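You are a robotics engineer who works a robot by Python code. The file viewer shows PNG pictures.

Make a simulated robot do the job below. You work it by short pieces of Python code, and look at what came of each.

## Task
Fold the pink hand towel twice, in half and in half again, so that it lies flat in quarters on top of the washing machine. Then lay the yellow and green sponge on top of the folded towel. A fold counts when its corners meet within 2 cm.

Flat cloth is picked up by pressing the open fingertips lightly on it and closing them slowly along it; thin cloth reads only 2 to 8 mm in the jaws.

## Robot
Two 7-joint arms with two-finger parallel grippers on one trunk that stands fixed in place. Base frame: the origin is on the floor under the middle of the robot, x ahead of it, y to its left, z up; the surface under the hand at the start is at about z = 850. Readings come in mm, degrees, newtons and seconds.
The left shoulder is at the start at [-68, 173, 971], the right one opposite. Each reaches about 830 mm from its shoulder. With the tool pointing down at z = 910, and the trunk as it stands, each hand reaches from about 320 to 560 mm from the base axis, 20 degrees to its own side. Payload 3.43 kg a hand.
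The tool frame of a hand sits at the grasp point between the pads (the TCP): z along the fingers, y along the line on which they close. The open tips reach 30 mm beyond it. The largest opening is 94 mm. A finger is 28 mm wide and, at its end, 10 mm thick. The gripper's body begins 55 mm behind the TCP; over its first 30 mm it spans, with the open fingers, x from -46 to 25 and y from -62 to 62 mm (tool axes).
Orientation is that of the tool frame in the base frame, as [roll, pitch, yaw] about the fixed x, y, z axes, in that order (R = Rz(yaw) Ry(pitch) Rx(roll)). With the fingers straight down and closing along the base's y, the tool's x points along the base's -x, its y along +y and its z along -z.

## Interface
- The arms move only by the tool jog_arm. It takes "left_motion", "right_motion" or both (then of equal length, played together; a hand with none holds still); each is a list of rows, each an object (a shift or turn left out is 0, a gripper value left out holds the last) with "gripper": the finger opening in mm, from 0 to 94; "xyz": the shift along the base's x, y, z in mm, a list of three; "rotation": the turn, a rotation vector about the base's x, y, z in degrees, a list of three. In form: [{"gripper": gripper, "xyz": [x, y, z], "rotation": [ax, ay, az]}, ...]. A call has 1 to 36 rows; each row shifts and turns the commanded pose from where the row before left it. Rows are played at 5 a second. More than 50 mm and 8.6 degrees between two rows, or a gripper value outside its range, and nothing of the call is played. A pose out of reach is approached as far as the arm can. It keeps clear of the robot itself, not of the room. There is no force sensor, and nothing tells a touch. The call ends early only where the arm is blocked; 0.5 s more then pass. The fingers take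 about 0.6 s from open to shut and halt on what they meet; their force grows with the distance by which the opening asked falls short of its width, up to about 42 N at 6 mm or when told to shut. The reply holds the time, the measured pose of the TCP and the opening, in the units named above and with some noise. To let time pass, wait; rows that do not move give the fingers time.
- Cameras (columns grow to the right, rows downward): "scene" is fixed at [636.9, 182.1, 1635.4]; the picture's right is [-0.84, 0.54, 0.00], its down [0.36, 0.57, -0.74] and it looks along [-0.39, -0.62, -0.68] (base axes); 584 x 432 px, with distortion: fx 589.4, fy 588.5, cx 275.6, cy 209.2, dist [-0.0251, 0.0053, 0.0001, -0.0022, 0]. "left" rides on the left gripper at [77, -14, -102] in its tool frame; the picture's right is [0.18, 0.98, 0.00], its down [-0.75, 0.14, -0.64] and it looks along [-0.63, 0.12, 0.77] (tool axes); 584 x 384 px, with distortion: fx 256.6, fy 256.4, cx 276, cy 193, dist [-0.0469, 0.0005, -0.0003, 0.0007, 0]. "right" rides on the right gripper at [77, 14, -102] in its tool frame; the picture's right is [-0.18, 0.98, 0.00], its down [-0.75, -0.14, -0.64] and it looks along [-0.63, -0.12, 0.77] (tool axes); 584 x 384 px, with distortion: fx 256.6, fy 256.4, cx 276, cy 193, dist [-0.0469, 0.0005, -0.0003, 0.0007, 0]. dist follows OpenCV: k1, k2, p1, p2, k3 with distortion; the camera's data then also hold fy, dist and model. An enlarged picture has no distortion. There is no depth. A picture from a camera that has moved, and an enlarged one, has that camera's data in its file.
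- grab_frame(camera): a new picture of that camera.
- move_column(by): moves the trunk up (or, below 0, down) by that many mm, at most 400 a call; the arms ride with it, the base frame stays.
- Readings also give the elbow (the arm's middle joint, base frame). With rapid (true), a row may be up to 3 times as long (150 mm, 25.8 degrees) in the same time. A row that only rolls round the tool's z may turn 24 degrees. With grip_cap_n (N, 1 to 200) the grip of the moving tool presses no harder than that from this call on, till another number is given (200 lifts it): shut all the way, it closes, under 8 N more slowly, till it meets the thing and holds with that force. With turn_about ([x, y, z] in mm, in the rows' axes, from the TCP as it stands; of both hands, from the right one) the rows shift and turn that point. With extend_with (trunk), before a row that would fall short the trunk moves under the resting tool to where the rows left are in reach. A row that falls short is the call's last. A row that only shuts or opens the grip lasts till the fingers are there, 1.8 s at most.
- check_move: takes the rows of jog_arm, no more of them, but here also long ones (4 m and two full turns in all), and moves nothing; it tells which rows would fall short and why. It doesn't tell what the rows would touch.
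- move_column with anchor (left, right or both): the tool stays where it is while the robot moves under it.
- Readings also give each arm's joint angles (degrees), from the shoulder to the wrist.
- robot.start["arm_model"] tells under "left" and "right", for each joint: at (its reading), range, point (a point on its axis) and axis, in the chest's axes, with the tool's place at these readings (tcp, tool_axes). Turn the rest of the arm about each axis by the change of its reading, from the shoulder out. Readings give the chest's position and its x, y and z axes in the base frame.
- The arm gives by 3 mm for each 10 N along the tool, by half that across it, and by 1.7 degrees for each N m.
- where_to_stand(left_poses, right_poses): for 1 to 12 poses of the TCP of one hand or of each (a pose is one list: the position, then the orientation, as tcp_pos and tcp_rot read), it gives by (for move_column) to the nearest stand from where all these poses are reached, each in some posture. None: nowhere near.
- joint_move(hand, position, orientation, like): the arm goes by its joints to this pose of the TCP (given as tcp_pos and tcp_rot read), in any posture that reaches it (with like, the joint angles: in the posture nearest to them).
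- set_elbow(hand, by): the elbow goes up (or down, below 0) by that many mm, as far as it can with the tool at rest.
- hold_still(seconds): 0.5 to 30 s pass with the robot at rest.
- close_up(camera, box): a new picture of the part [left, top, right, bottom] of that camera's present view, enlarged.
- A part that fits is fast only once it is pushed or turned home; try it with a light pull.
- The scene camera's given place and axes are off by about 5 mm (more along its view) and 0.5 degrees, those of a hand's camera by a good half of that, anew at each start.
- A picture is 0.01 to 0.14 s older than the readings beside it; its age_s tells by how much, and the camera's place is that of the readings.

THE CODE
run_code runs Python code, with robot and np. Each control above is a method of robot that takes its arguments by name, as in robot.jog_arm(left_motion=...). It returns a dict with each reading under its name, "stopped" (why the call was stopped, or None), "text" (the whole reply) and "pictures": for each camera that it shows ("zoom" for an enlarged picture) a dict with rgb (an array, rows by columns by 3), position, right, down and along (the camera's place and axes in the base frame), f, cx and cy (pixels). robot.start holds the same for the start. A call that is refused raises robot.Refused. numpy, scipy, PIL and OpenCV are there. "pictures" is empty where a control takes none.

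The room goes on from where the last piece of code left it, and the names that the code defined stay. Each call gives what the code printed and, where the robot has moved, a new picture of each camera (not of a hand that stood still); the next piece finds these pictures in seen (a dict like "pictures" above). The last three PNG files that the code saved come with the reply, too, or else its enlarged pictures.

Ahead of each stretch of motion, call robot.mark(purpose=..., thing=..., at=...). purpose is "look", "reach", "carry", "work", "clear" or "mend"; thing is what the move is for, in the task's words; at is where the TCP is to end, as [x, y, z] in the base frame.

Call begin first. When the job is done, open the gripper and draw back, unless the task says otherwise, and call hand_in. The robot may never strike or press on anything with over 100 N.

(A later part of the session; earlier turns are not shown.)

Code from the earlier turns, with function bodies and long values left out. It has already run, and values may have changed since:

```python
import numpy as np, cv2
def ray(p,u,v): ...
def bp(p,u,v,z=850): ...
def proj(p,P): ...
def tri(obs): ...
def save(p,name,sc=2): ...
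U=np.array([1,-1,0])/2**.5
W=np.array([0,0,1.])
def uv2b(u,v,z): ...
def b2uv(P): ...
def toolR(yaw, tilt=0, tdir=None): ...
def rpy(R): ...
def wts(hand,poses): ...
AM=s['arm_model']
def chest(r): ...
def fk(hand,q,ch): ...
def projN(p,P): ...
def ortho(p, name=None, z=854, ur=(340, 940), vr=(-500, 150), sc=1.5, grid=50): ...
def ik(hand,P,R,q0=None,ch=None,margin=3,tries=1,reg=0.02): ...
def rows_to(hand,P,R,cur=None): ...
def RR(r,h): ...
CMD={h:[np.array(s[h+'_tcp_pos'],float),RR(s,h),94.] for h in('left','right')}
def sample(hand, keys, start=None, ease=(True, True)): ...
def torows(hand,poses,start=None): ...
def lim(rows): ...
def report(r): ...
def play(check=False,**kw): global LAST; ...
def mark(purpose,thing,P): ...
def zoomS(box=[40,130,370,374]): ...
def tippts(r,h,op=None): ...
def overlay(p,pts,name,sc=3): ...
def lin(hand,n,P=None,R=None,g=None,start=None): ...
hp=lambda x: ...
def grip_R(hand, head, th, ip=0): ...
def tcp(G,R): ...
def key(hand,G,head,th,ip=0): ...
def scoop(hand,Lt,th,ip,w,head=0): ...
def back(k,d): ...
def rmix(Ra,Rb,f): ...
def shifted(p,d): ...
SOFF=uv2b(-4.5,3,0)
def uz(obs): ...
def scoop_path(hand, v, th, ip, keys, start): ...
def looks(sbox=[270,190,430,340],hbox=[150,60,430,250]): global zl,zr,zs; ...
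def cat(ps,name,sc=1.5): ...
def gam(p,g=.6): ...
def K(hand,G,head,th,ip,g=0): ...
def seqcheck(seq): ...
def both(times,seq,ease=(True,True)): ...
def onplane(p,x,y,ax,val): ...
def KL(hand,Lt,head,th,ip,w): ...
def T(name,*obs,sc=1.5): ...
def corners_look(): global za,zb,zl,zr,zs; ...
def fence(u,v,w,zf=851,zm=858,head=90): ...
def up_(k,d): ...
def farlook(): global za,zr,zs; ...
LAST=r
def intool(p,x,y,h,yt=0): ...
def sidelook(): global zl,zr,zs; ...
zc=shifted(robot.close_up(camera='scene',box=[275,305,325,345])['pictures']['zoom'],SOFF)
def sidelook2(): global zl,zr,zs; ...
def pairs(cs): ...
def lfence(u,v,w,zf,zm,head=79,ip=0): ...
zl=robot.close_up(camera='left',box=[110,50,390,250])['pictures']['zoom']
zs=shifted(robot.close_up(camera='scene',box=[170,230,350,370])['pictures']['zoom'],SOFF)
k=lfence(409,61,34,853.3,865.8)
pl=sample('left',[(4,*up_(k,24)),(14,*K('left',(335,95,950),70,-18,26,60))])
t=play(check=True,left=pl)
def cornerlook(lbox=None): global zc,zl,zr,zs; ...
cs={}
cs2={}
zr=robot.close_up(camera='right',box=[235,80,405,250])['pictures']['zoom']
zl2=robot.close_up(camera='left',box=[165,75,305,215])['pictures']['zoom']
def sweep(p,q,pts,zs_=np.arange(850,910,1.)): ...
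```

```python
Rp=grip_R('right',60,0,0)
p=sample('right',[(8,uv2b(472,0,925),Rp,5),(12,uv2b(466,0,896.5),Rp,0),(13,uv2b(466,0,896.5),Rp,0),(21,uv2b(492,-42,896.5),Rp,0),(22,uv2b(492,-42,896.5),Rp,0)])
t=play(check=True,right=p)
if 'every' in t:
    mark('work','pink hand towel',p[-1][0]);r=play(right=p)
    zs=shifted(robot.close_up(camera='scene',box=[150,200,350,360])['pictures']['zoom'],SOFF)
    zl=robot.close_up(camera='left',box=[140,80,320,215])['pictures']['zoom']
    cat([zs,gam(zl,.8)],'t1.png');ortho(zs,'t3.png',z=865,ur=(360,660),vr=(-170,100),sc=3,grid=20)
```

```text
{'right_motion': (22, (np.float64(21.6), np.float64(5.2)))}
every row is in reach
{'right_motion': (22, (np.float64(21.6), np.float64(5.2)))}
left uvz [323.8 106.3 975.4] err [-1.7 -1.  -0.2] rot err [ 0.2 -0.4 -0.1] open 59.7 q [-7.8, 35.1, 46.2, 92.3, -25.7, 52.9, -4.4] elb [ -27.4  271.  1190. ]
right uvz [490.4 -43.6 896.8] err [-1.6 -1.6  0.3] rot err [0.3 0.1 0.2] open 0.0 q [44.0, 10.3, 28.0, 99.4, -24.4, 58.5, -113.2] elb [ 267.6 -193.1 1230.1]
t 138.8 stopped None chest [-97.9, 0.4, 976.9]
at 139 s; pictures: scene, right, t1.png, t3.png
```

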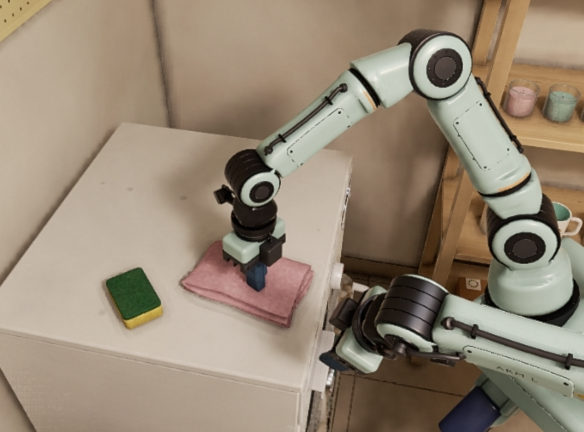

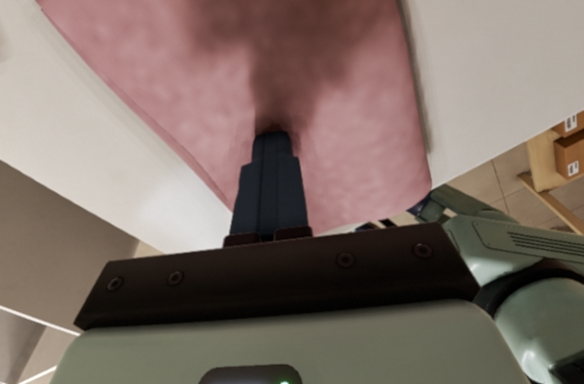

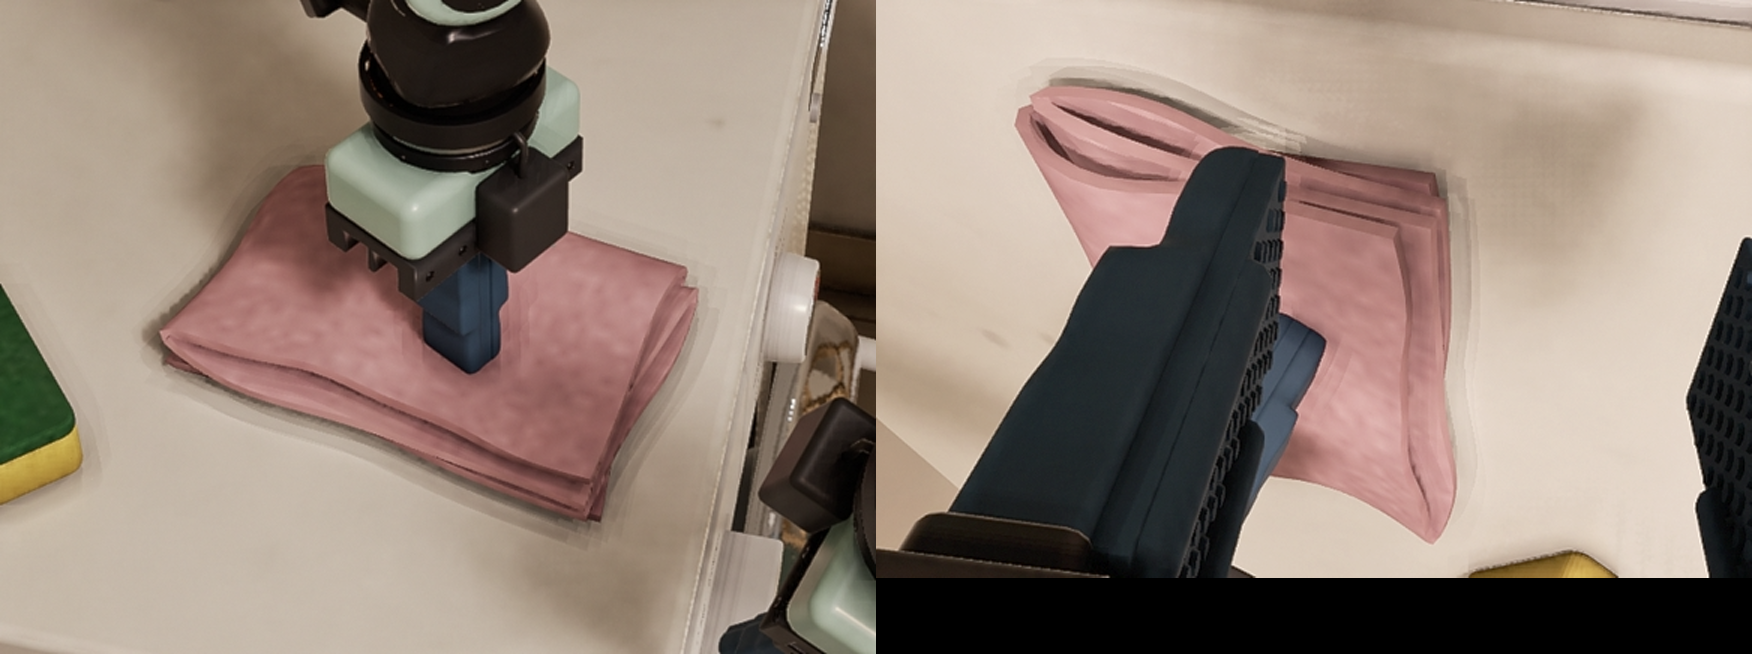

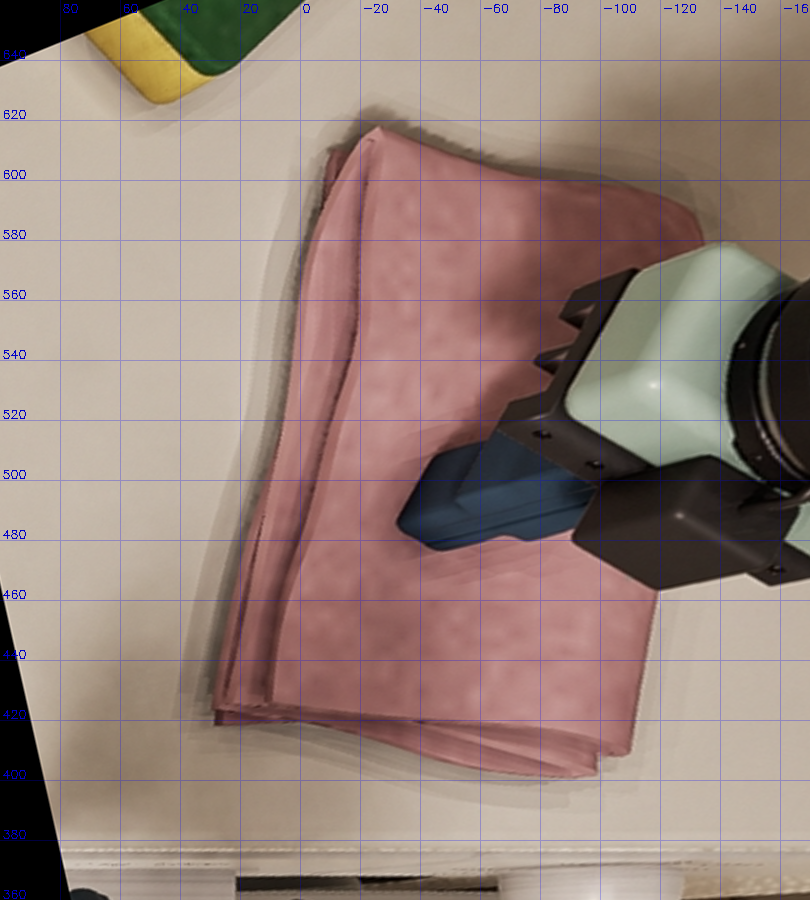

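```python
print(CMD)
r=robot.grab_frame(camera='scene')
pic=r['pictures']['scene']
from PIL import Image
Image.fromarray(pic['rgb']).resize((1168,864),Image.LANCZOS).save('scene_now.png')
print(r['text'])
```

```text
{'left': [array([ 306. , -154.3,  975.6]), Rotation.from_matrix(array([[-0.5,  0.9, -0.1],
                            [ 0.8,  0.4, -0.5],
                            [-0.4, -0.3, -0.9]])), 59.99999999999999], 'right': [array([ 318.2, -377.6,  896.5]), Rotation.from_matrix(array([[ 0.3, -1. ,  0. ],
                            [-1. , -0.3,  0. ],
                            [-0. , -0. , -1. ]])), 0.0]}
taken
at 139 s; pictures: scene_now.png
```

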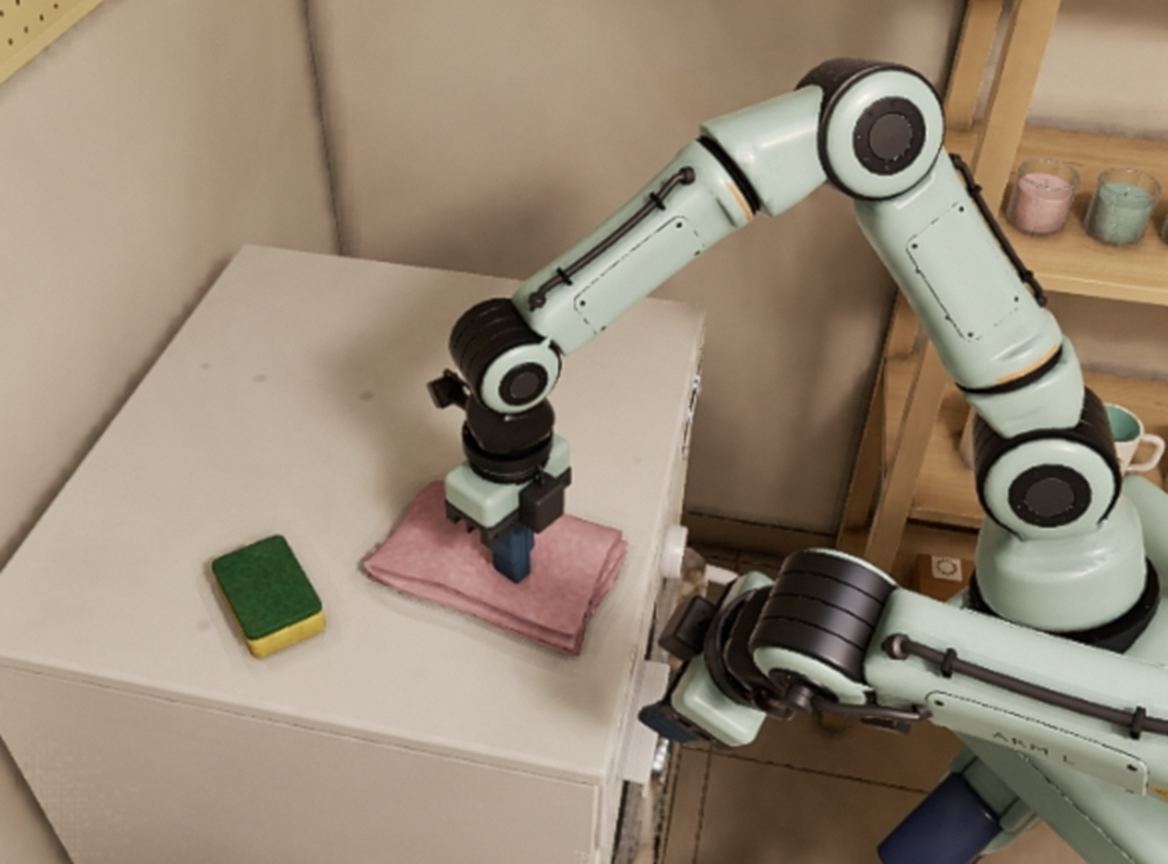

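```python
z=robot.close_up(camera='scene',box=[90,220,330,350])['pictures']['zoom']
zs=shifted(z,SOFF)
a=ortho(zs,None,z=880,ur=(380,760),vr=(-170,110),sc=2.5,grid=20)
b=ortho(zs,None,z=850,ur=(380,760),vr=(-170,110),sc=2.5,grid=20)
cat([a,b],'o.png')
Image.fromarray(z['rgb']).resize((z['rgb'].shape[1]*2,z['rgb'].shape[0]*2),Image.LANCZOS).save('z.png')
print(z['rgb'].shape)
report(LAST)
```

```text
(436, 584, 3)
left uvz [323.8 106.3 975.4] err [-1.7 -1.  -0.2] rot err [ 0.2 -0.4 -0.1] open 59.7 q [-7.8, 35.1, 46.2, 92.3, -25.7, 52.9, -4.4] elb [ -27.4  271.  1190. ]
right uvz [490.4 -43.6 896.8] err [-1.6 -1.6  0.3] rot err [0.3 0.1 0.2] open 0.0 q [44.0, 10.3, 28.0, 99.4, -24.4, 58.5, -113.2] elb [ 267.6 -193.1 1230.1]
t 138.8 stopped None chest [-97.9, 0.4, 976.9]
at 139 s; pictures: o.png, z.png
```

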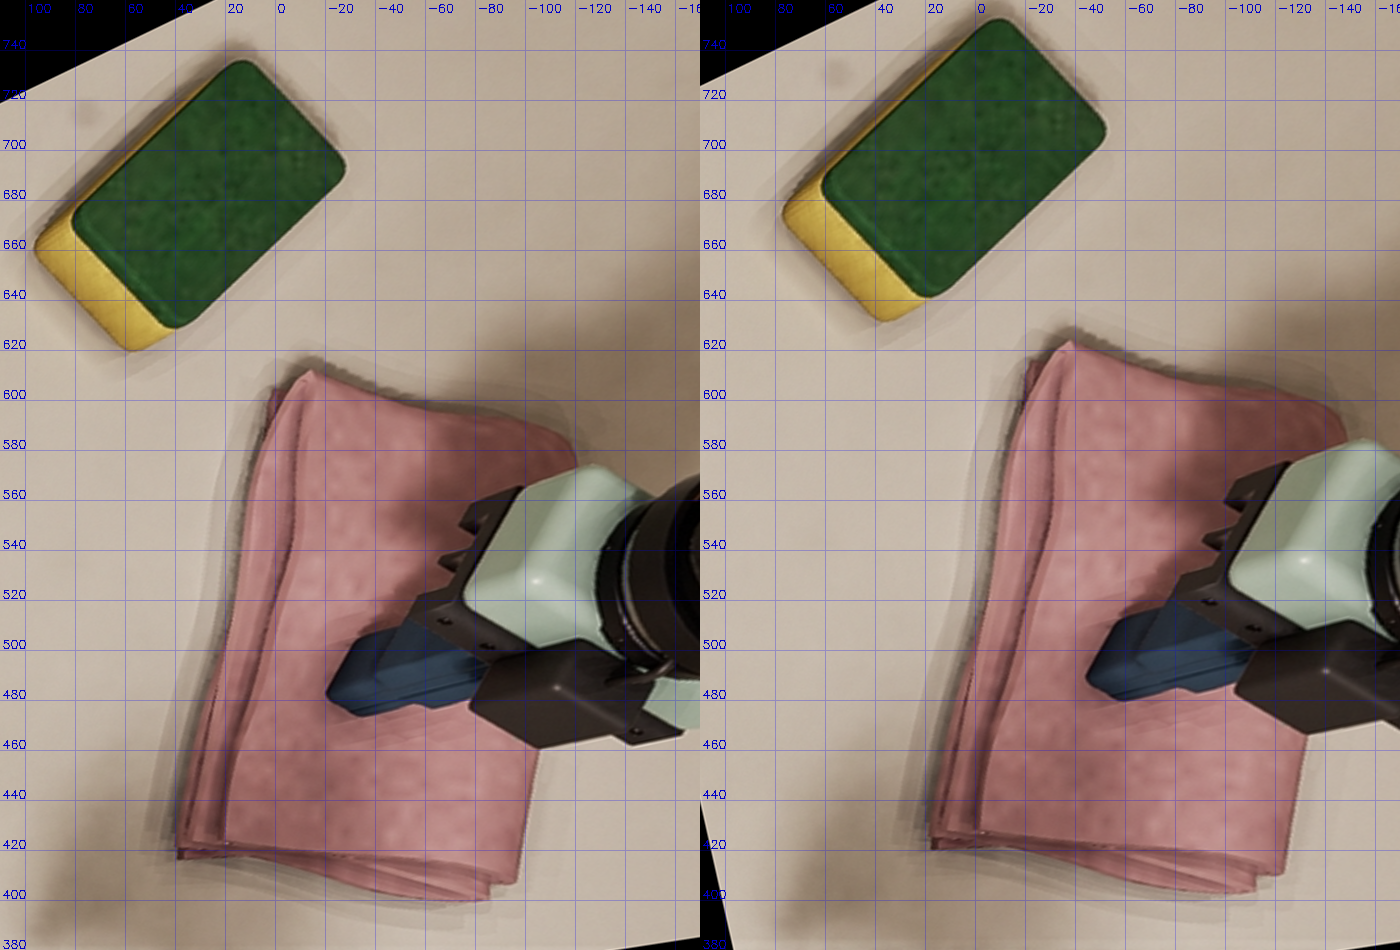

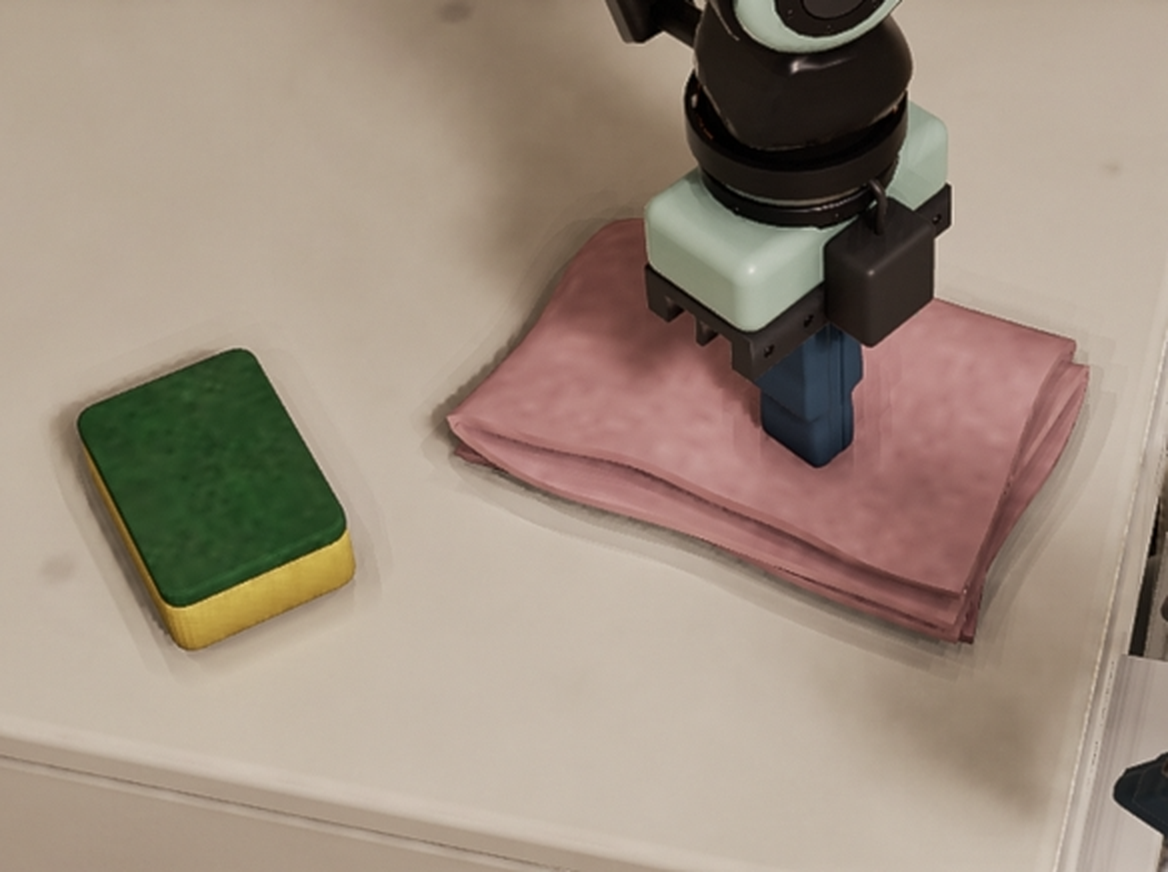

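```python
SP=np.array([682.5,26.0]);HD=42.6
q0=LAST['right_joint angles']
for th in (0,3,6):
    for ip in (15,20,25,30,35,40,45):
        k=K('right',(SP[0],SP[1],857+14*np.sin(np.radians(ip))),HD,th,ip,88)
        q,e=ik('right',k[0],k[1],q0,tries=3)
        ka=(k[0]-k[1].apply([0,0,60]),k[1])
        qa,ea=ik('right',ka[0],ka[1],q,tries=1)
        qu,eu=ik('right',k[0]+W*50,k[1],q,tries=1)
        print(th,ip,q.round(0),round(e,1),'| back',round(ea,1),qa[3].round(0),'| up',round(eu,1),qu[3].round(0))
print(AM['right']['range'])
```

```text
0 15 [  22.   64.   96.   13. -123.   99. -106.] 1.8 | back 7.8 13.0 | up 9.7 13.0
0 20 [  16.   52.   10.   27.  -45.   84. -100.] 0.1 | back 1.7 13.0 | up 4.5 13.0
0 25 [ 14.  49.   8.  35. -49.  80. -95.] 0.0 | back 0.0 29.0 | up 0.1 18.0
0 30 [ 12.  48.   6.  40. -54.  78. -90.] 0.0 | back 0.0 37.0 | up 0.0 31.0
0 35 [  8.  47.  -2.  44. -53.  75. -87.] 0.0 | back 0.0 42.0 | up 0.0 37.0
0 40 [  6.  47.  -3.  47. -58.  75. -83.] 0.0 | back 0.0 47.0 | up 0.0 42.0
0 45 [  5.  47.  -4.  50. -64.  75. -78.] 0.1 | back 0.0 50.0 | up 0.0 45.0
3 15 [  19.   49.   13.   32.  -41.   80. -100.] 0.1 | back 0.0 24.0 | up 2.1 13.0
3 20 [ 17.  46.  11.  39. -46.  77. -95.] 0.0 | back 0.0 35.0 | up 0.0 26.0
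3 25 [ 16.  45.   9.  43. -50.  75. -91.] 0.0 | back 0.0 41.0 | up 0.0 35.0
3 30 [ 13.  44.   8.  47. -55.  74. -86.] 0.0 | back 0.0 46.0 | up 0.0 40.0
3 35 [ 10.  44.   2.  50. -57.  72. -82.] 0.0 | back 0.0 50.0 | up 0.0 44.0
3 40 [  4.  45.  -9.  53. -55.  69. -79.] 0.1 | back 0.0 53.0 | up 0.0 48.0
3 45 [  4.  45.  -6.  55. -64.  71. -74.] 0.0 | back 0.0 56.0 | up 0.0 51.0
6 15 [ 21.  44.  14.  42. -42.  74. -96.] 0.0 | back 0.0 39.0 | up 0.0 32.0
6 20 [ 19.  42.  12.  47. -46.  71. -92.] 0.0 | back 0.0 46.0 | up 0.0 38.0
6 25 [ 17.  42.  10.  50. -51.  70. -87.] 0.0 | back 0.0 50.0 | up 0.0 43.0
6 30 [ 15.  41.   8.  53. -56.  69. -82.] 0.0 | back 0.0 54.0 | up 0.0 47.0
6 35 [ 12.  41.   6.  56. -61.  69. -77.] 0.0 | back 0.0 57.0 | up 0.0 51.0
6 40 [  6.  42.  -4.  57. -60.  67. -74.] 0.0 | back 0.0 59.0 | up 0.0 53.0
6 45 [  0.  43. -13.  59. -60.  66. -71.] 0.0 | back 0.0 61.0 | up 0.0 55.0
[[-129.0, 129.0], [-84.0, 118.0], [-147.0, 147.0], [2.0, 147.0], [-164.0, 164.0], [-115.0, 115.0], [-172.0, 172.0]]
at 139 s; pictures: none, as the robot has not moved
```

```python
IP=30
kg=K('right',(SP[0],SP[1],864),HD,0,IP,88)
kpre=(kg[0]-kg[1].apply([0,0,22])+W*26,kg[1],88)
P0,R0,g0=CMD['right']
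kmid=K('right',(590,-5,935),51,0,16,55)
path=sample('right',[(3,P0+W*28,R0,0),(9,*kmid),(16,*kpre)])
for p in path: print(b2uv(p[0]+p[1].apply([0,0,30])),round(p[2]))
t=play(check=True,right=path)
if 'every' in t:
    mark('reach','yellow and green sponge',kg[0])
    r=play(right=path)
```

```text
[492. -42. 872.] 0
[492.  -42.  883.7] 0
[492.  -42.  894.5] 0
[497.3 -40.1 902.9] 3
[511.3 -35.  911.7] 11
[530.6 -27.8 920.2] 23
[552.3 -19.8 927.6] 35
[573.1 -11.8 932.8] 47
[590.  -5. 935.] 55
[605.    1.5 933.8] 61
[621.1   8.7 930.1] 68
[637.2  16.1 925. ] 74
[651.9  23.  919.4] 80
[663.9  28.7 914.3] 84
[672.1  32.6 910.5] 87
[675.1  34.1 909.1] 88
{'right_motion': (16, (np.float64(23.3), np.float64(4.1)))}
every row is in reach
{'right_motion': (16, (np.float64(23.3), np.float64(4.1)))}
left uvz [324.  106.2 975.3] err [-1.5 -1.1 -0.3] rot err [ 0.2 -0.4 -0.1] open 59.7 q [-7.8, 35.1, 46.2, 92.3, -25.7, 52.9, -4.4] elb [ -27.4  271.  1190. ]
right uvz [663.8  42.5 936.1] err [-1.1 -2.6  1.1] rot err [-0.1 -0.3  0.1] open 87.9 q [13.5, 46.1, 17.2, 36.8, -61.8, 85.8, -91.5] elb [ 352.1  -57.  1096.5]
t 142.8 stopped None chest [-97.8, 0.2, 976.9]
at 143 s; pictures: scene, right
```

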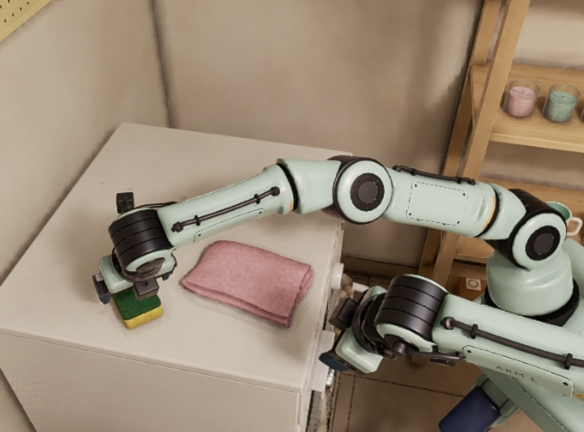

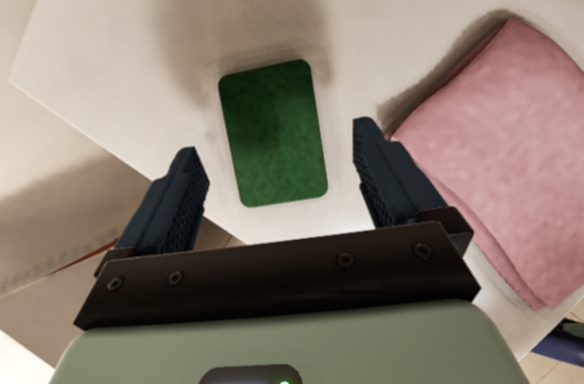

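```python
pr=seen['right']
a=ortho(pr,None,z=880,ur=(560,760),vr=(-80,120),sc=4,grid=20)
z=robot.close_up(camera='scene',box=[170,225,330,345])['pictures']['zoom']
zs=shifted(z,SOFF)
b=ortho(zs,None,z=872,ur=(380,640),vr=(-170,70),sc=3,grid=20)
cat([a,b],'o.png')
cat([z],'z.png',sc=2)
```

```text
at 143 s; pictures: o.png, z.png
```

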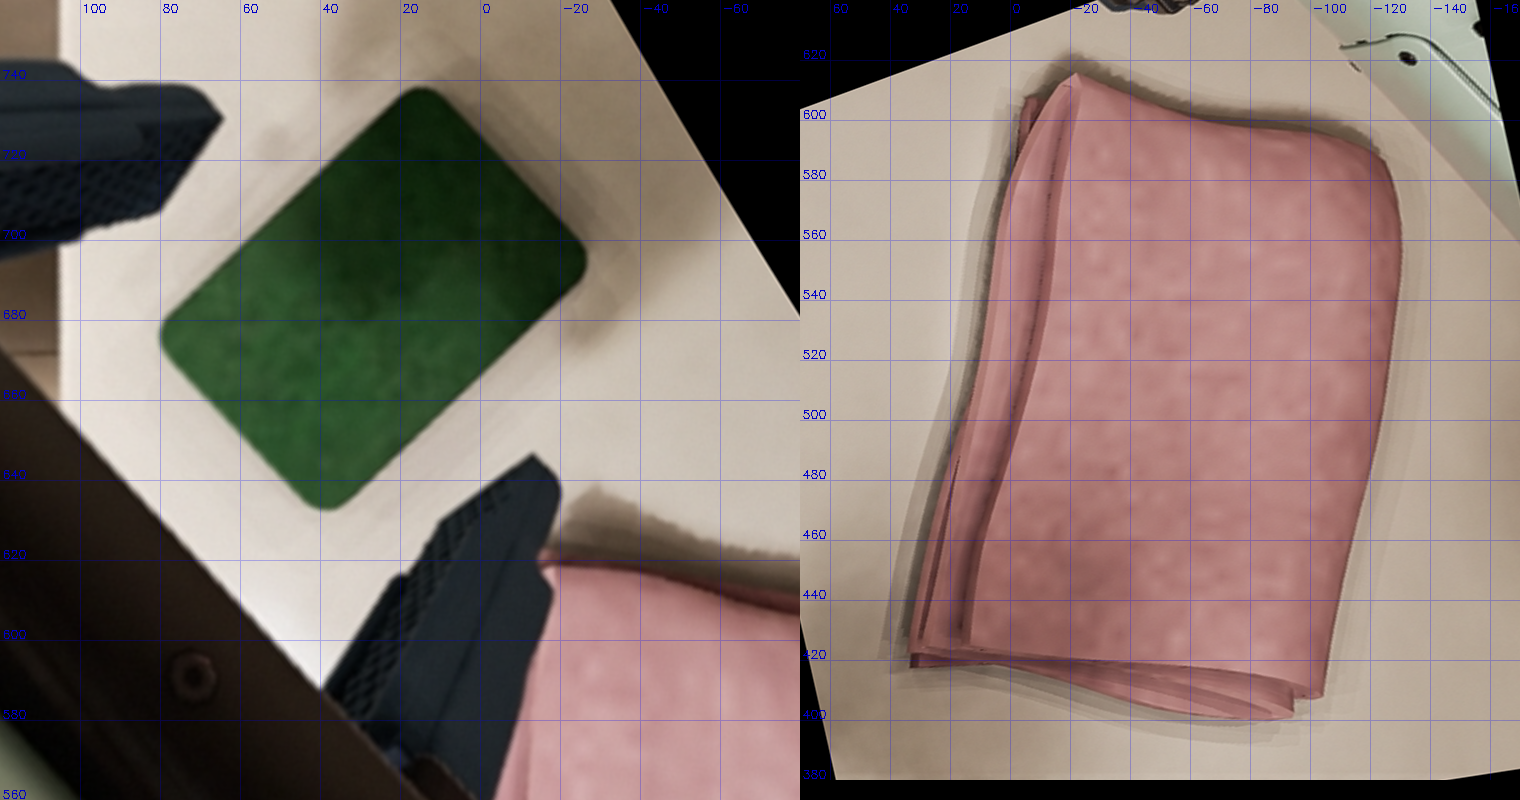

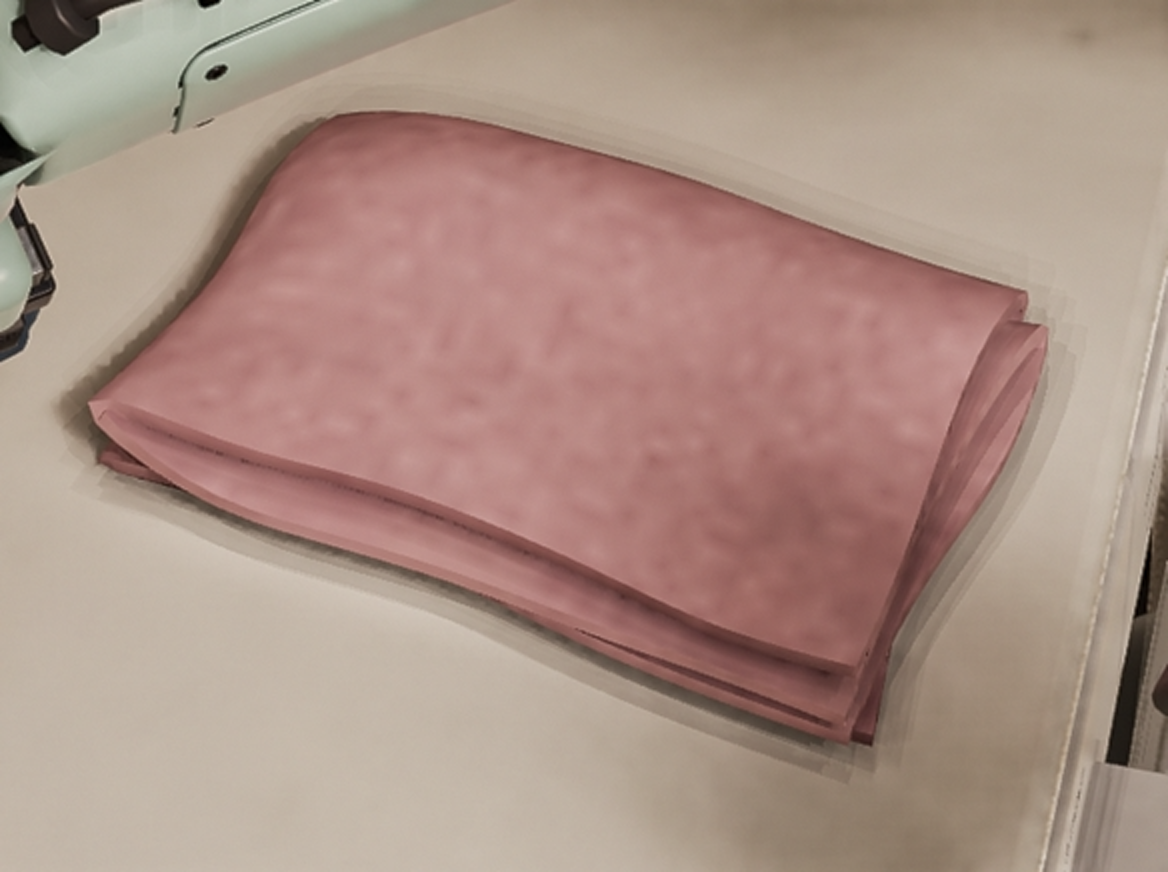

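```python
zc=shifted(robot.close_up(camera='scene',box=[262,300,312,345])['pictures']['zoom'],SOFF)
LF=robot.grab_frame(camera='left')['pictures']['left'];x,y=proj(LF,uv2b(423,20,864));print(x,y)
zl=robot.close_up(camera='left',box=[int(max(x-45,0)),int(max(y-35,0)),int(min(x+45,584)),int(min(y+35,384))])['pictures']['zoom']
cat([gam(zc,.8),gam(zl,.8)],'t2.png')
cat([LF],'t1.png',sc=2)
```

```text
257.33072403610436 131.86266407748542
at 143 s; pictures: t2.png, t1.png
```

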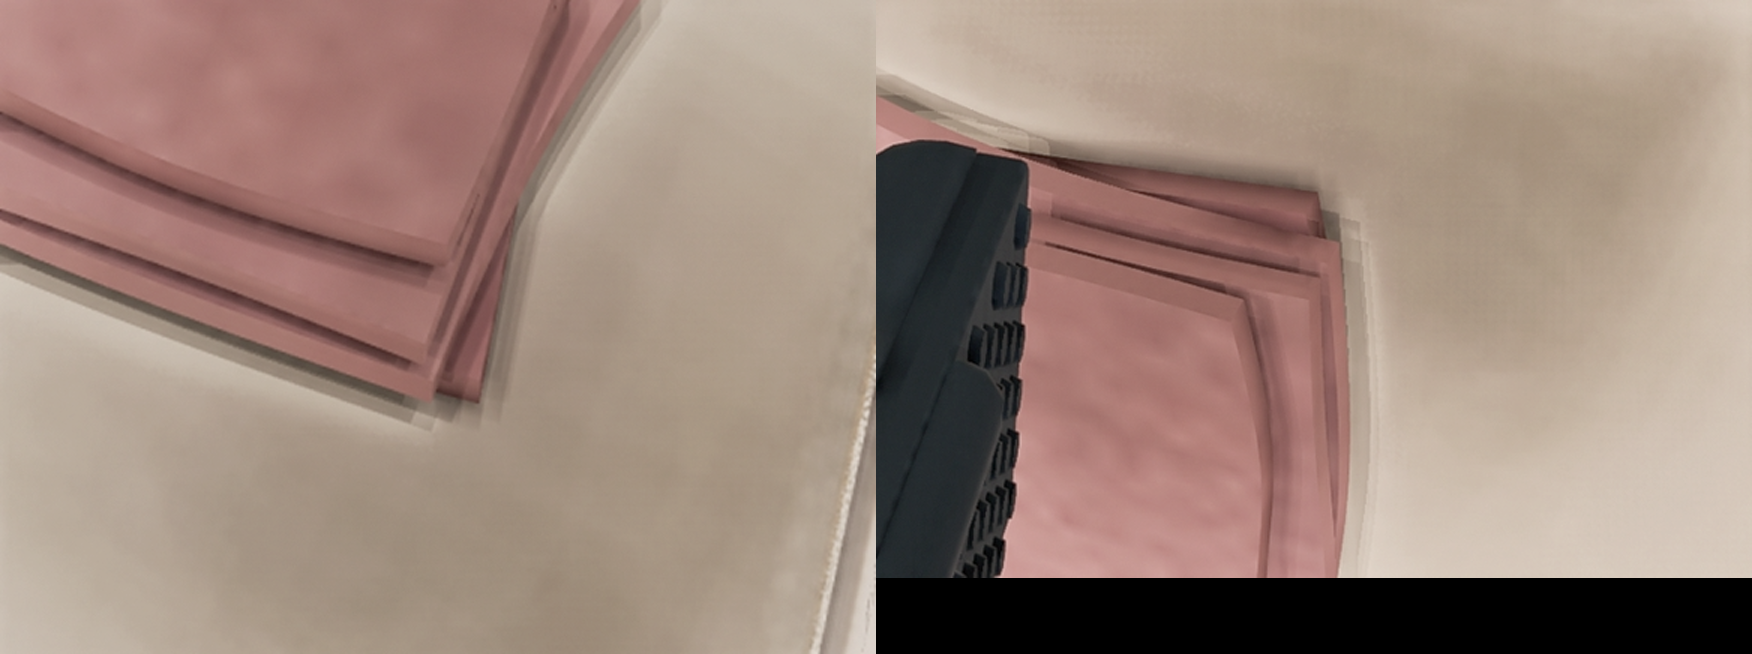

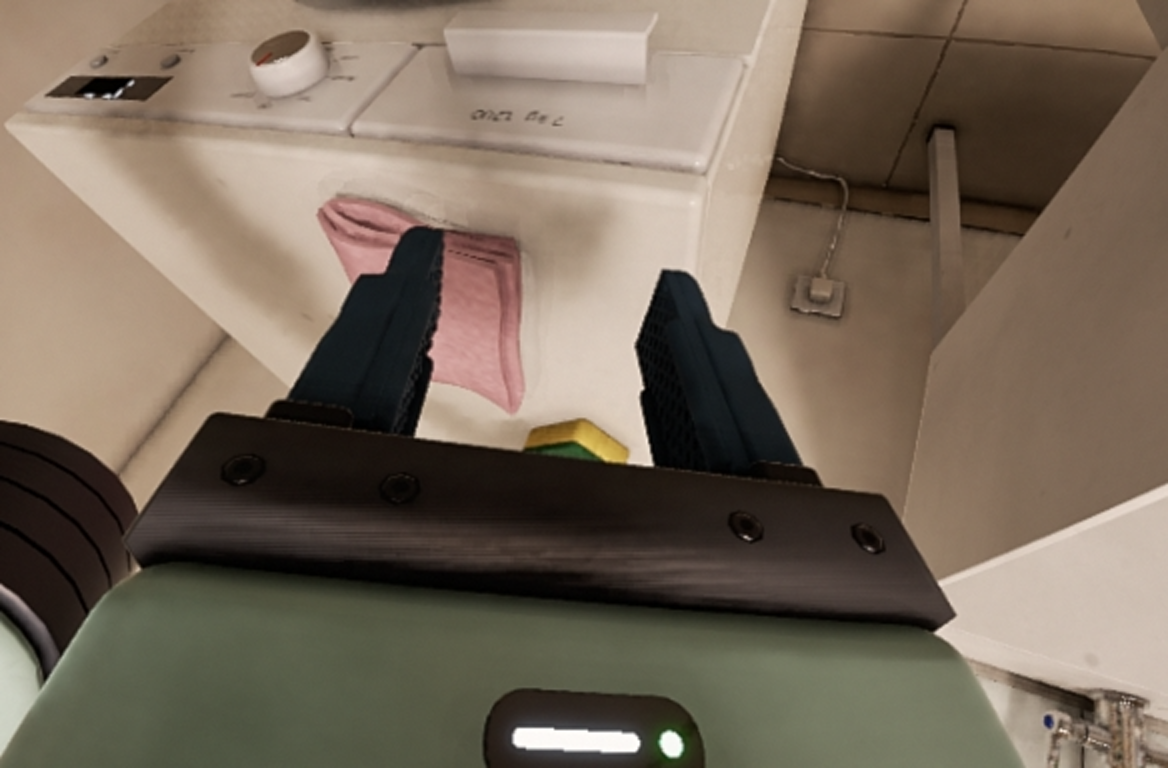

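```python
cs={'A':T('A',(zc,446,255),(zl,362,308)),'B':T('B',(zc,426,352),(zl,439,288)),'C':T('C',(zc,433,390),(zl,458,252)),'D':T('D',(zc,481,394),(zl,441,202))}
pairs(cs)
SP=np.array([685.3,28.2])
kg=K('right',(SP[0],SP[1],863.5),HD,0,IP,86)
path=sample('right',[(6,*kg)])
t=play(check=True,right=path)
```

```text
A [425.6   8.8 865.6] [1.2 1.2]
B [426.   17.7 859.1] [1.1 1.1]
C [425.1  18.1 852.9] [1.1 1.1]
D [420.3  14.6 848.8] [1. 1.]
{'AB': (np.float64(8.9), np.float64(11.0)), 'AC': (np.float64(9.3), np.float64(15.7)), 'AD': (np.float64(7.9), np.float64(18.5)), 'BC': (np.float64(1.0), np.float64(6.3)), 'BD': (np.float64(6.5), np.float64(12.2)), 'CD': (np.float64(5.9), np.float64(7.2))}
{'right_motion': (6, (np.float64(11.3), np.float64(0.0)))}
every row is in reach
at 143 s; pictures: scene
```

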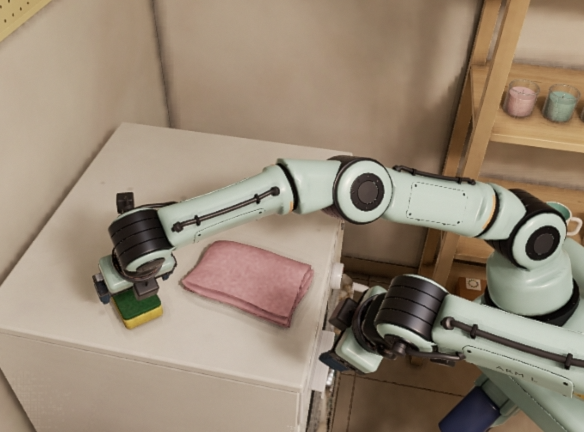

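```python
mark('reach','yellow and green sponge',kg[0])
path=sample('right',[(6,*kg)])+[[kg[0],kg[1],0]]
r=play(right=path,grip_cap_n=10)
print(r['text'])
```

```text
{'right_motion': (7, (np.float64(11.3), np.float64(0.0)))}
left uvz [323.9 106.2 975.4] err [-1.6 -1.1 -0.2] rot err [ 0.2 -0.4 -0.1] open 59.7 q [-7.8, 35.1, 46.2, 92.3, -25.7, 52.9, -4.4] elb [ -27.4  271.  1190. ]
right uvz [673.3  36.3 890.7] err [-1.8 -2.9  1.2] rot err [-0.1 -0.2  0.1] open 49.0 q [15.8, 48.6, 16.3, 39.5, -61.6, 80.5, -89.0] elb [ 359.   -59.  1081.7]
t 147.7 stopped None chest [-97.9, 0.3, 976.9]
time_s: 147.7
left_tcp_pos: [304.1, -153.9, 975.4]
left_tcp_rot: [-160.6, 24.7, 123.3]
left_opening: 59.7
left_joint angles: [-7.8, 35.1, 46.2, 92.3, -25.7, 52.9, -4.4]
left_elbow: [172.2, 211.0, 1190.0]
right_tcp_pos: [501.8, -450.4, 890.7]
right_tcp_rot: [-179.8, -30.1, -92.4]
right_opening: 49.0
right_joint angles: [15.8, 48.6, 16.3, 39.5, -61.6, 80.5, -89.0]
right_elbow: [212.1, -295.6, 1081.7]
right joints allow a turn about the tool's z of: [270.0, -80.0]
trunk travel left (down, up): [-250.0, 85.0]
chest position: [-97.9, 0.3, 976.9]
chest axes: [[0.9866, 0.0, -0.1634], [0.0, 1.0, -0.0001], [0.1634, 0.0001, 0.9866]]
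at 148 s; pictures: scene, right
```

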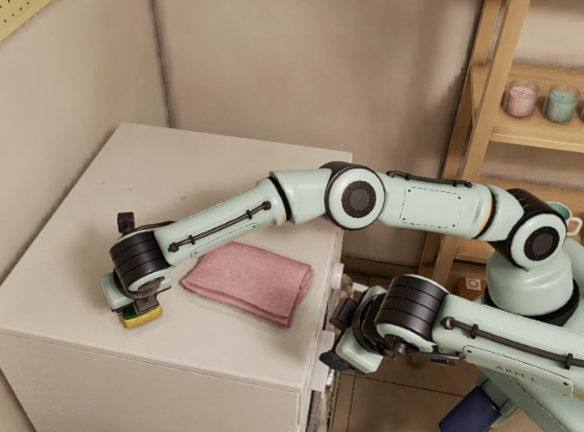

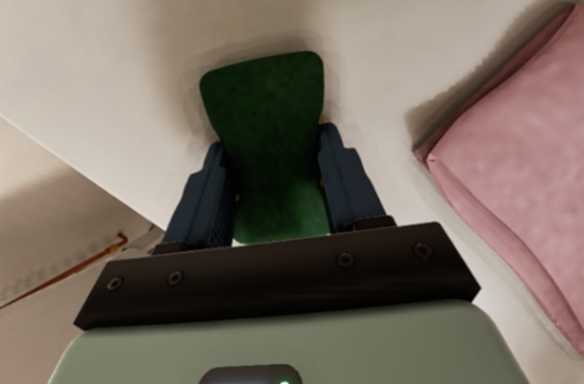

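```python
PL=np.array([508.5,-48.0])
kp=K('right',(PL[0],PL[1],863.5+24),80,0,IP,0)
k1=K('right',(SP[0]-8,SP[1]-3,863.5+38),HD+1,0,IP,0)
k2=K('right',(598,-10,863.5+66),61,0,IP,0)
k3=K('right',(PL[0]+4,PL[1]+1.5,863.5+48),79.5,0,IP,0)
path=sample('right',[(4,*k1),(9,*k2),(15,*k3),(20,*kp)])
for p in path: print(b2uv(p[0]+p[1].apply([0,0,30])))
t=play(check=True,right=path)
q=LAST['right_joint angles']
for p in path[::3]+[path[-1]]:
    q,e=ik('right',p[0],p[1],q);print(q.round(0),round(e,1),'wrist',b2uv(p[0]-p[1].apply([0,0,205])))
print('left wrist',b2uv(CMD['left'][0]-CMD['left'][1].apply([0,0,205])),'left cam',b2uv(CMD['left'][0]+CMD['left'][1].apply([77,-14,-102])))
if 'every' in t:
    mark('carry','yellow and green sponge',kp[0])
    r=play(right=path)
```

```text
[684.7  28.  868.1]
[683.   27.4 878.9]
[680.5  26.4 891.6]
[677.3  25.2 901.5]
[669.3  21.7 909. ]
[654.2  14.9 916.5]
[635.1   6.4 923.1]
[615.3  -2.4 927.7]
[598.  -10.  929.5]
[581.5 -17.2 928.7]
[563.2 -25.  926.5]
[545.2 -32.7 923.3]
[529.4 -39.5 919.5]
[517.8 -44.3 915.4]
[512.5 -46.5 911.5]
[511.1 -47.  906.6]
[510.  -47.4 900.4]
[509.2 -47.7 894.2]
[508.7 -47.9 889.4]
[508.5 -48.  887.5]
{'right_motion': (20, (np.float64(23.1), np.float64(4.4)))}
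every row is in reach
[ 15.  49.  16.  37. -62.  82. -90.] 0.0 wrist [ 605.1  114.4 1071.6]
[ 15.  45.  17.  40. -61.  83. -91.] 0.0 wrist [ 596.3  110.3 1105. ]
[ 19.  28.  19.  69. -60.  73. -89.] 0.0 wrist [ 541.6   77.6 1126.6]
[ 24.  13.  19.  93. -59.  60. -92.] 0.0 wrist [ 475.3   33.2 1132.2]
[ 26.   1.  17. 112. -59.  46. -97.] 0.0 wrist [ 415.3  -11.  1123. ]
[ 27.  -2.  16. 119. -61.  41. -97.] 0.0 wrist [ 395.5  -25.9 1110.1]
[ 27.  -1.  16. 121. -65.  39. -93.] 0.0 wrist [ 393.   -27.5 1092.9]
[ 27.  -1.  16. 121. -65.  39. -93.] 0.0 wrist [ 392.8  -27.6 1091. ]
left wrist [ 260.5  191.6 1150.9] left cam [ 220.   150.6 1035.1]
{'right_motion': (20, (np.float64(23.1), np.float64(4.4)))}
left uvz [323.9 106.3 975.3] err [-1.6 -1.  -0.3] rot err [ 0.2 -0.4 -0.1] open 59.7 q [-7.8, 35.1, 46.2, 92.3, -25.7, 52.9, -4.4] elb [ -27.4  271.  1190. ]
right uvz [492.8 -47.3 914. ] err [-0.9 -1.9  0.5] rot err [-0.   0.   0.1] open 45.9 q [28.0, -1.0, 16.9, 121.2, -65.1, 38.5, -92.8] elb [ 212.1 -195.4 1265.5]
t 152.1 stopped None chest [-97.8, 0.2, 976.9]
at 152 s; pictures: scene, right
```

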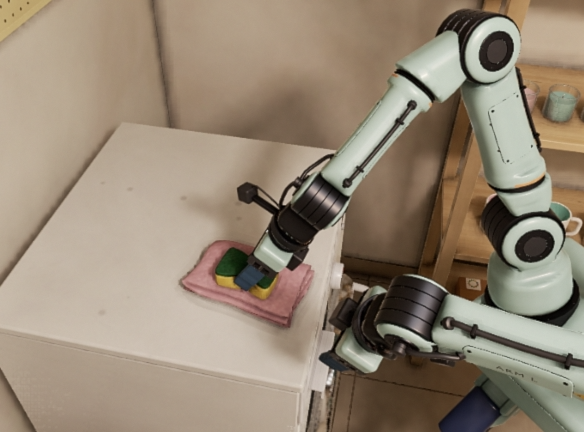

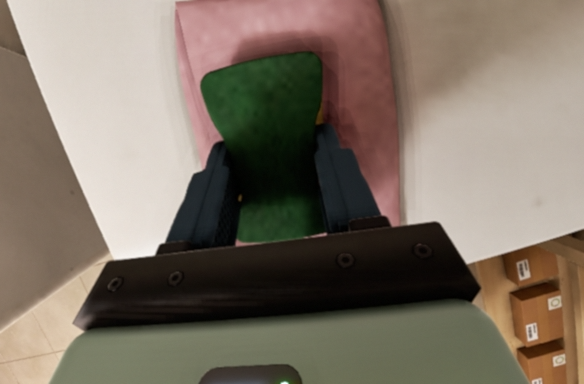

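```python
z=robot.close_up(camera='scene',box=[195,235,305,325])['pictures']['zoom']
LF=robot.grab_frame(camera='left')['pictures']['left'];x,y=proj(LF,uv2b(480,-48,880));print(x,y)
zl=robot.close_up(camera='left',box=[int(max(x-70,0)),int(max(y-60,0)),int(min(x+70,584)),int(min(y+50,384))])['pictures']['zoom']
cat([gam(z,.85),gam(zl,.85)],'t2.png')
```

```text
217.44623727024333 161.4975563115643
at 152 s; pictures: t2.png
```

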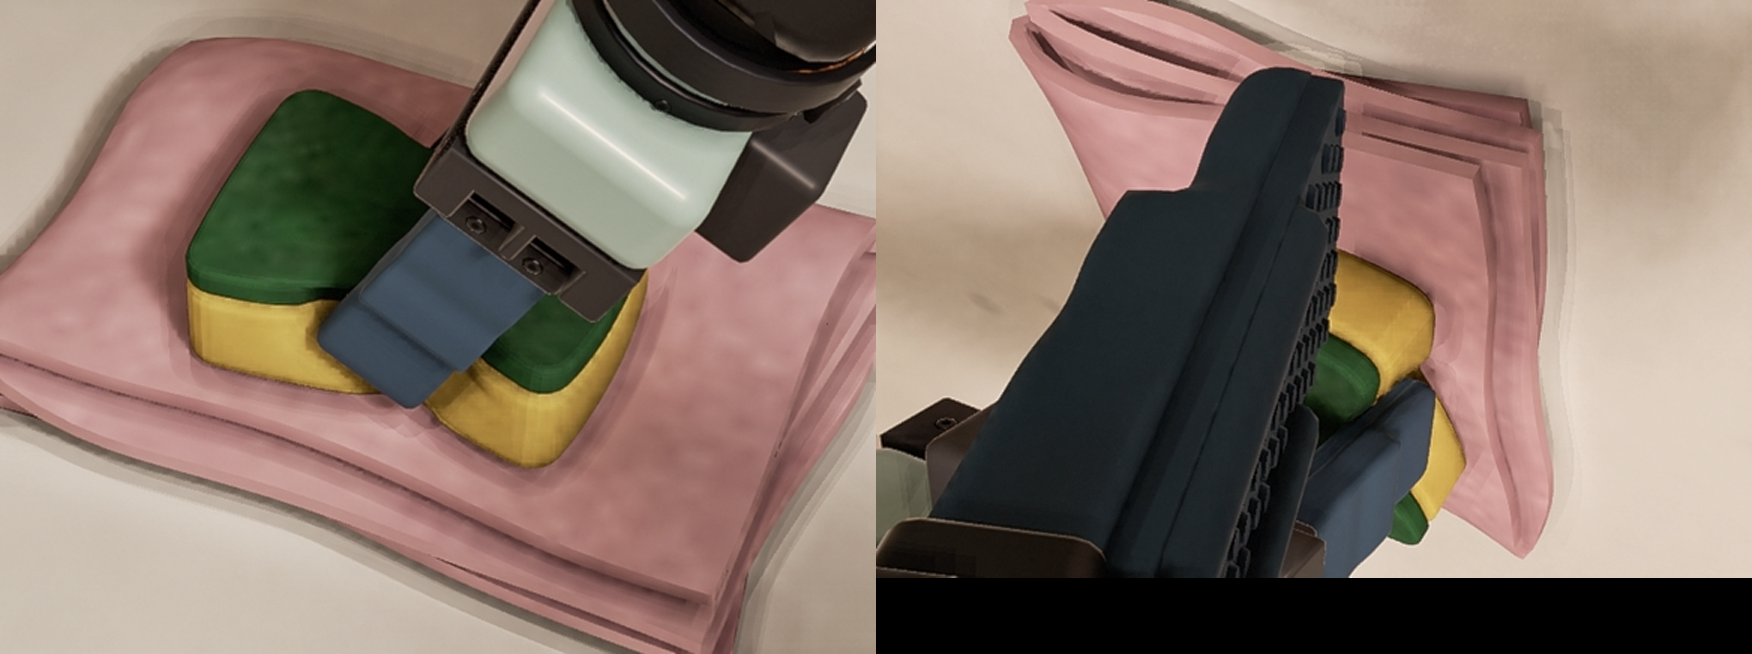

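```python
P0,R0,_=CMD['right']
P1=P0-W*2
rel=[[P0-W*1.2,R0,48],[P1,R0,57],[P1,R0,66],[P1,R0,76],[P1,R0,76]]
kend=K('right',(450,-110,1005),80,0,22,76)
path=rel+sample('right',[(5,P1+W*40-U*8,R0,76),(13,*kend)],start=[P1,R0,76])
for p in path: print(b2uv(p[0]+p[1].apply([0,0,30])),round(p[2]))
t=play(check=True,right=path)
if 'every' in t:
    mark('clear','yellow and green sponge',kend[0])
    r=play(right=path)
```

```text
[508.5 -48.  886.3] 48
[508.5 -48.  885.5] 57
[508.5 -48.  885.5] 66
[508.5 -48.  885.5] 76
[508.5 -48.  885.5] 76
[507.9 -47.8 888.2] 76
[506.3 -47.4 895.3] 76
[504.3 -47.  905. ] 76
[502.2 -47.1 915.7] 76
[500.5 -48.  925.5] 76
[497.3 -51.7 935.7] 76
[491.1 -59.2 947.9] 76
[483.  -69.2 961. ] 76
[473.9 -80.4 974.1] 76
[465.1 -91.3 986. ] 76
[ 457.4 -100.8  995.9] 76
[ 452.  -107.5 1002.5] 76
[ 450. -110. 1005.] 76
{'right_motion': (18, (np.float64(19.4), np.float64(1.5)))}
every row is in reach
{'right_motion': (18, (np.float64(19.4), np.float64(1.5)))}
left uvz [324.  106.2 975.3] err [-1.5 -1.1 -0.3] rot err [ 0.2 -0.4 -0.1] open 59.7 q [-7.8, 35.1, 46.2, 92.4, -25.7, 52.9, -4.4] elb [ -27.4  271.  1190. ]
right uvz [ 441.  -108.  1032.4] err [ 2.1  0.1 -0.4] rot err [ 0.3 -0.1  0.1] open 76.3 q [25.3, -21.4, 9.3, 115.6, -30.5, 55.0, -132.2] elb [ 106.1 -236.4 1287.3]
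t 156.3 stopped None chest [-97.8, 0.2, 977.1]
at 156 s; pictures: scene, right
```

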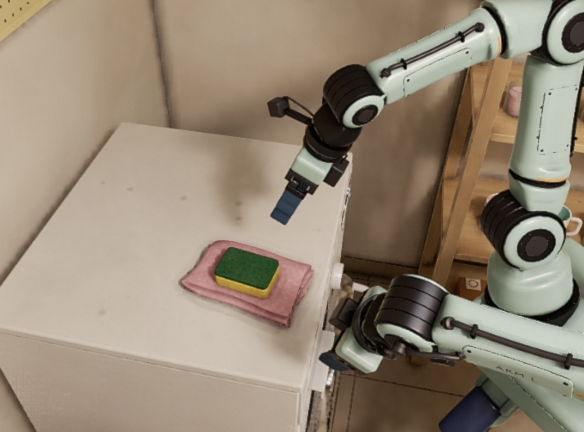

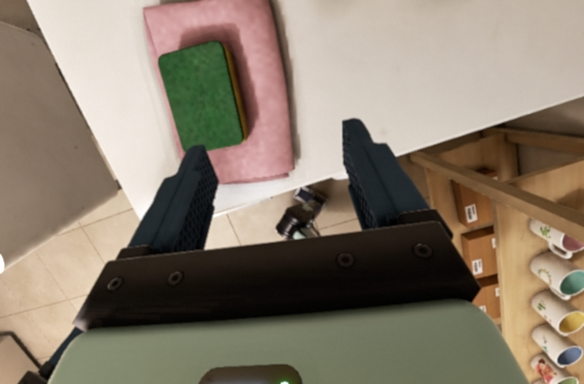

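```python
z=robot.close_up(camera='scene',box=[170,225,330,345])['pictures']['zoom']
zc=shifted(robot.close_up(camera='scene',box=[262,300,312,345])['pictures']['zoom'],SOFF)
LF=robot.grab_frame(camera='left')['pictures']['left'];x,y=proj(LF,uv2b(423,20,864))
zl=robot.close_up(camera='left',box=[int(max(x-45,0)),int(max(y-35,0)),int(min(x+45,584)),int(min(y+35,384))])['pictures']['zoom']
zf=shifted(robot.close_up(camera='scene',box=[168,262,218,307])['pictures']['zoom'],SOFF)
zr=robot.close_up(camera='right',box=[110,0,330,200])['pictures']['zoom']
cat([z],'t1.png',sc=2)
cat([gam(zc,.8),gam(zl,.8)],'t2.png')
cat([gam(zf,.8),zr],'t3.png')
```

```text
at 156 s; pictures: t1.png, t2.png, t3.png
```

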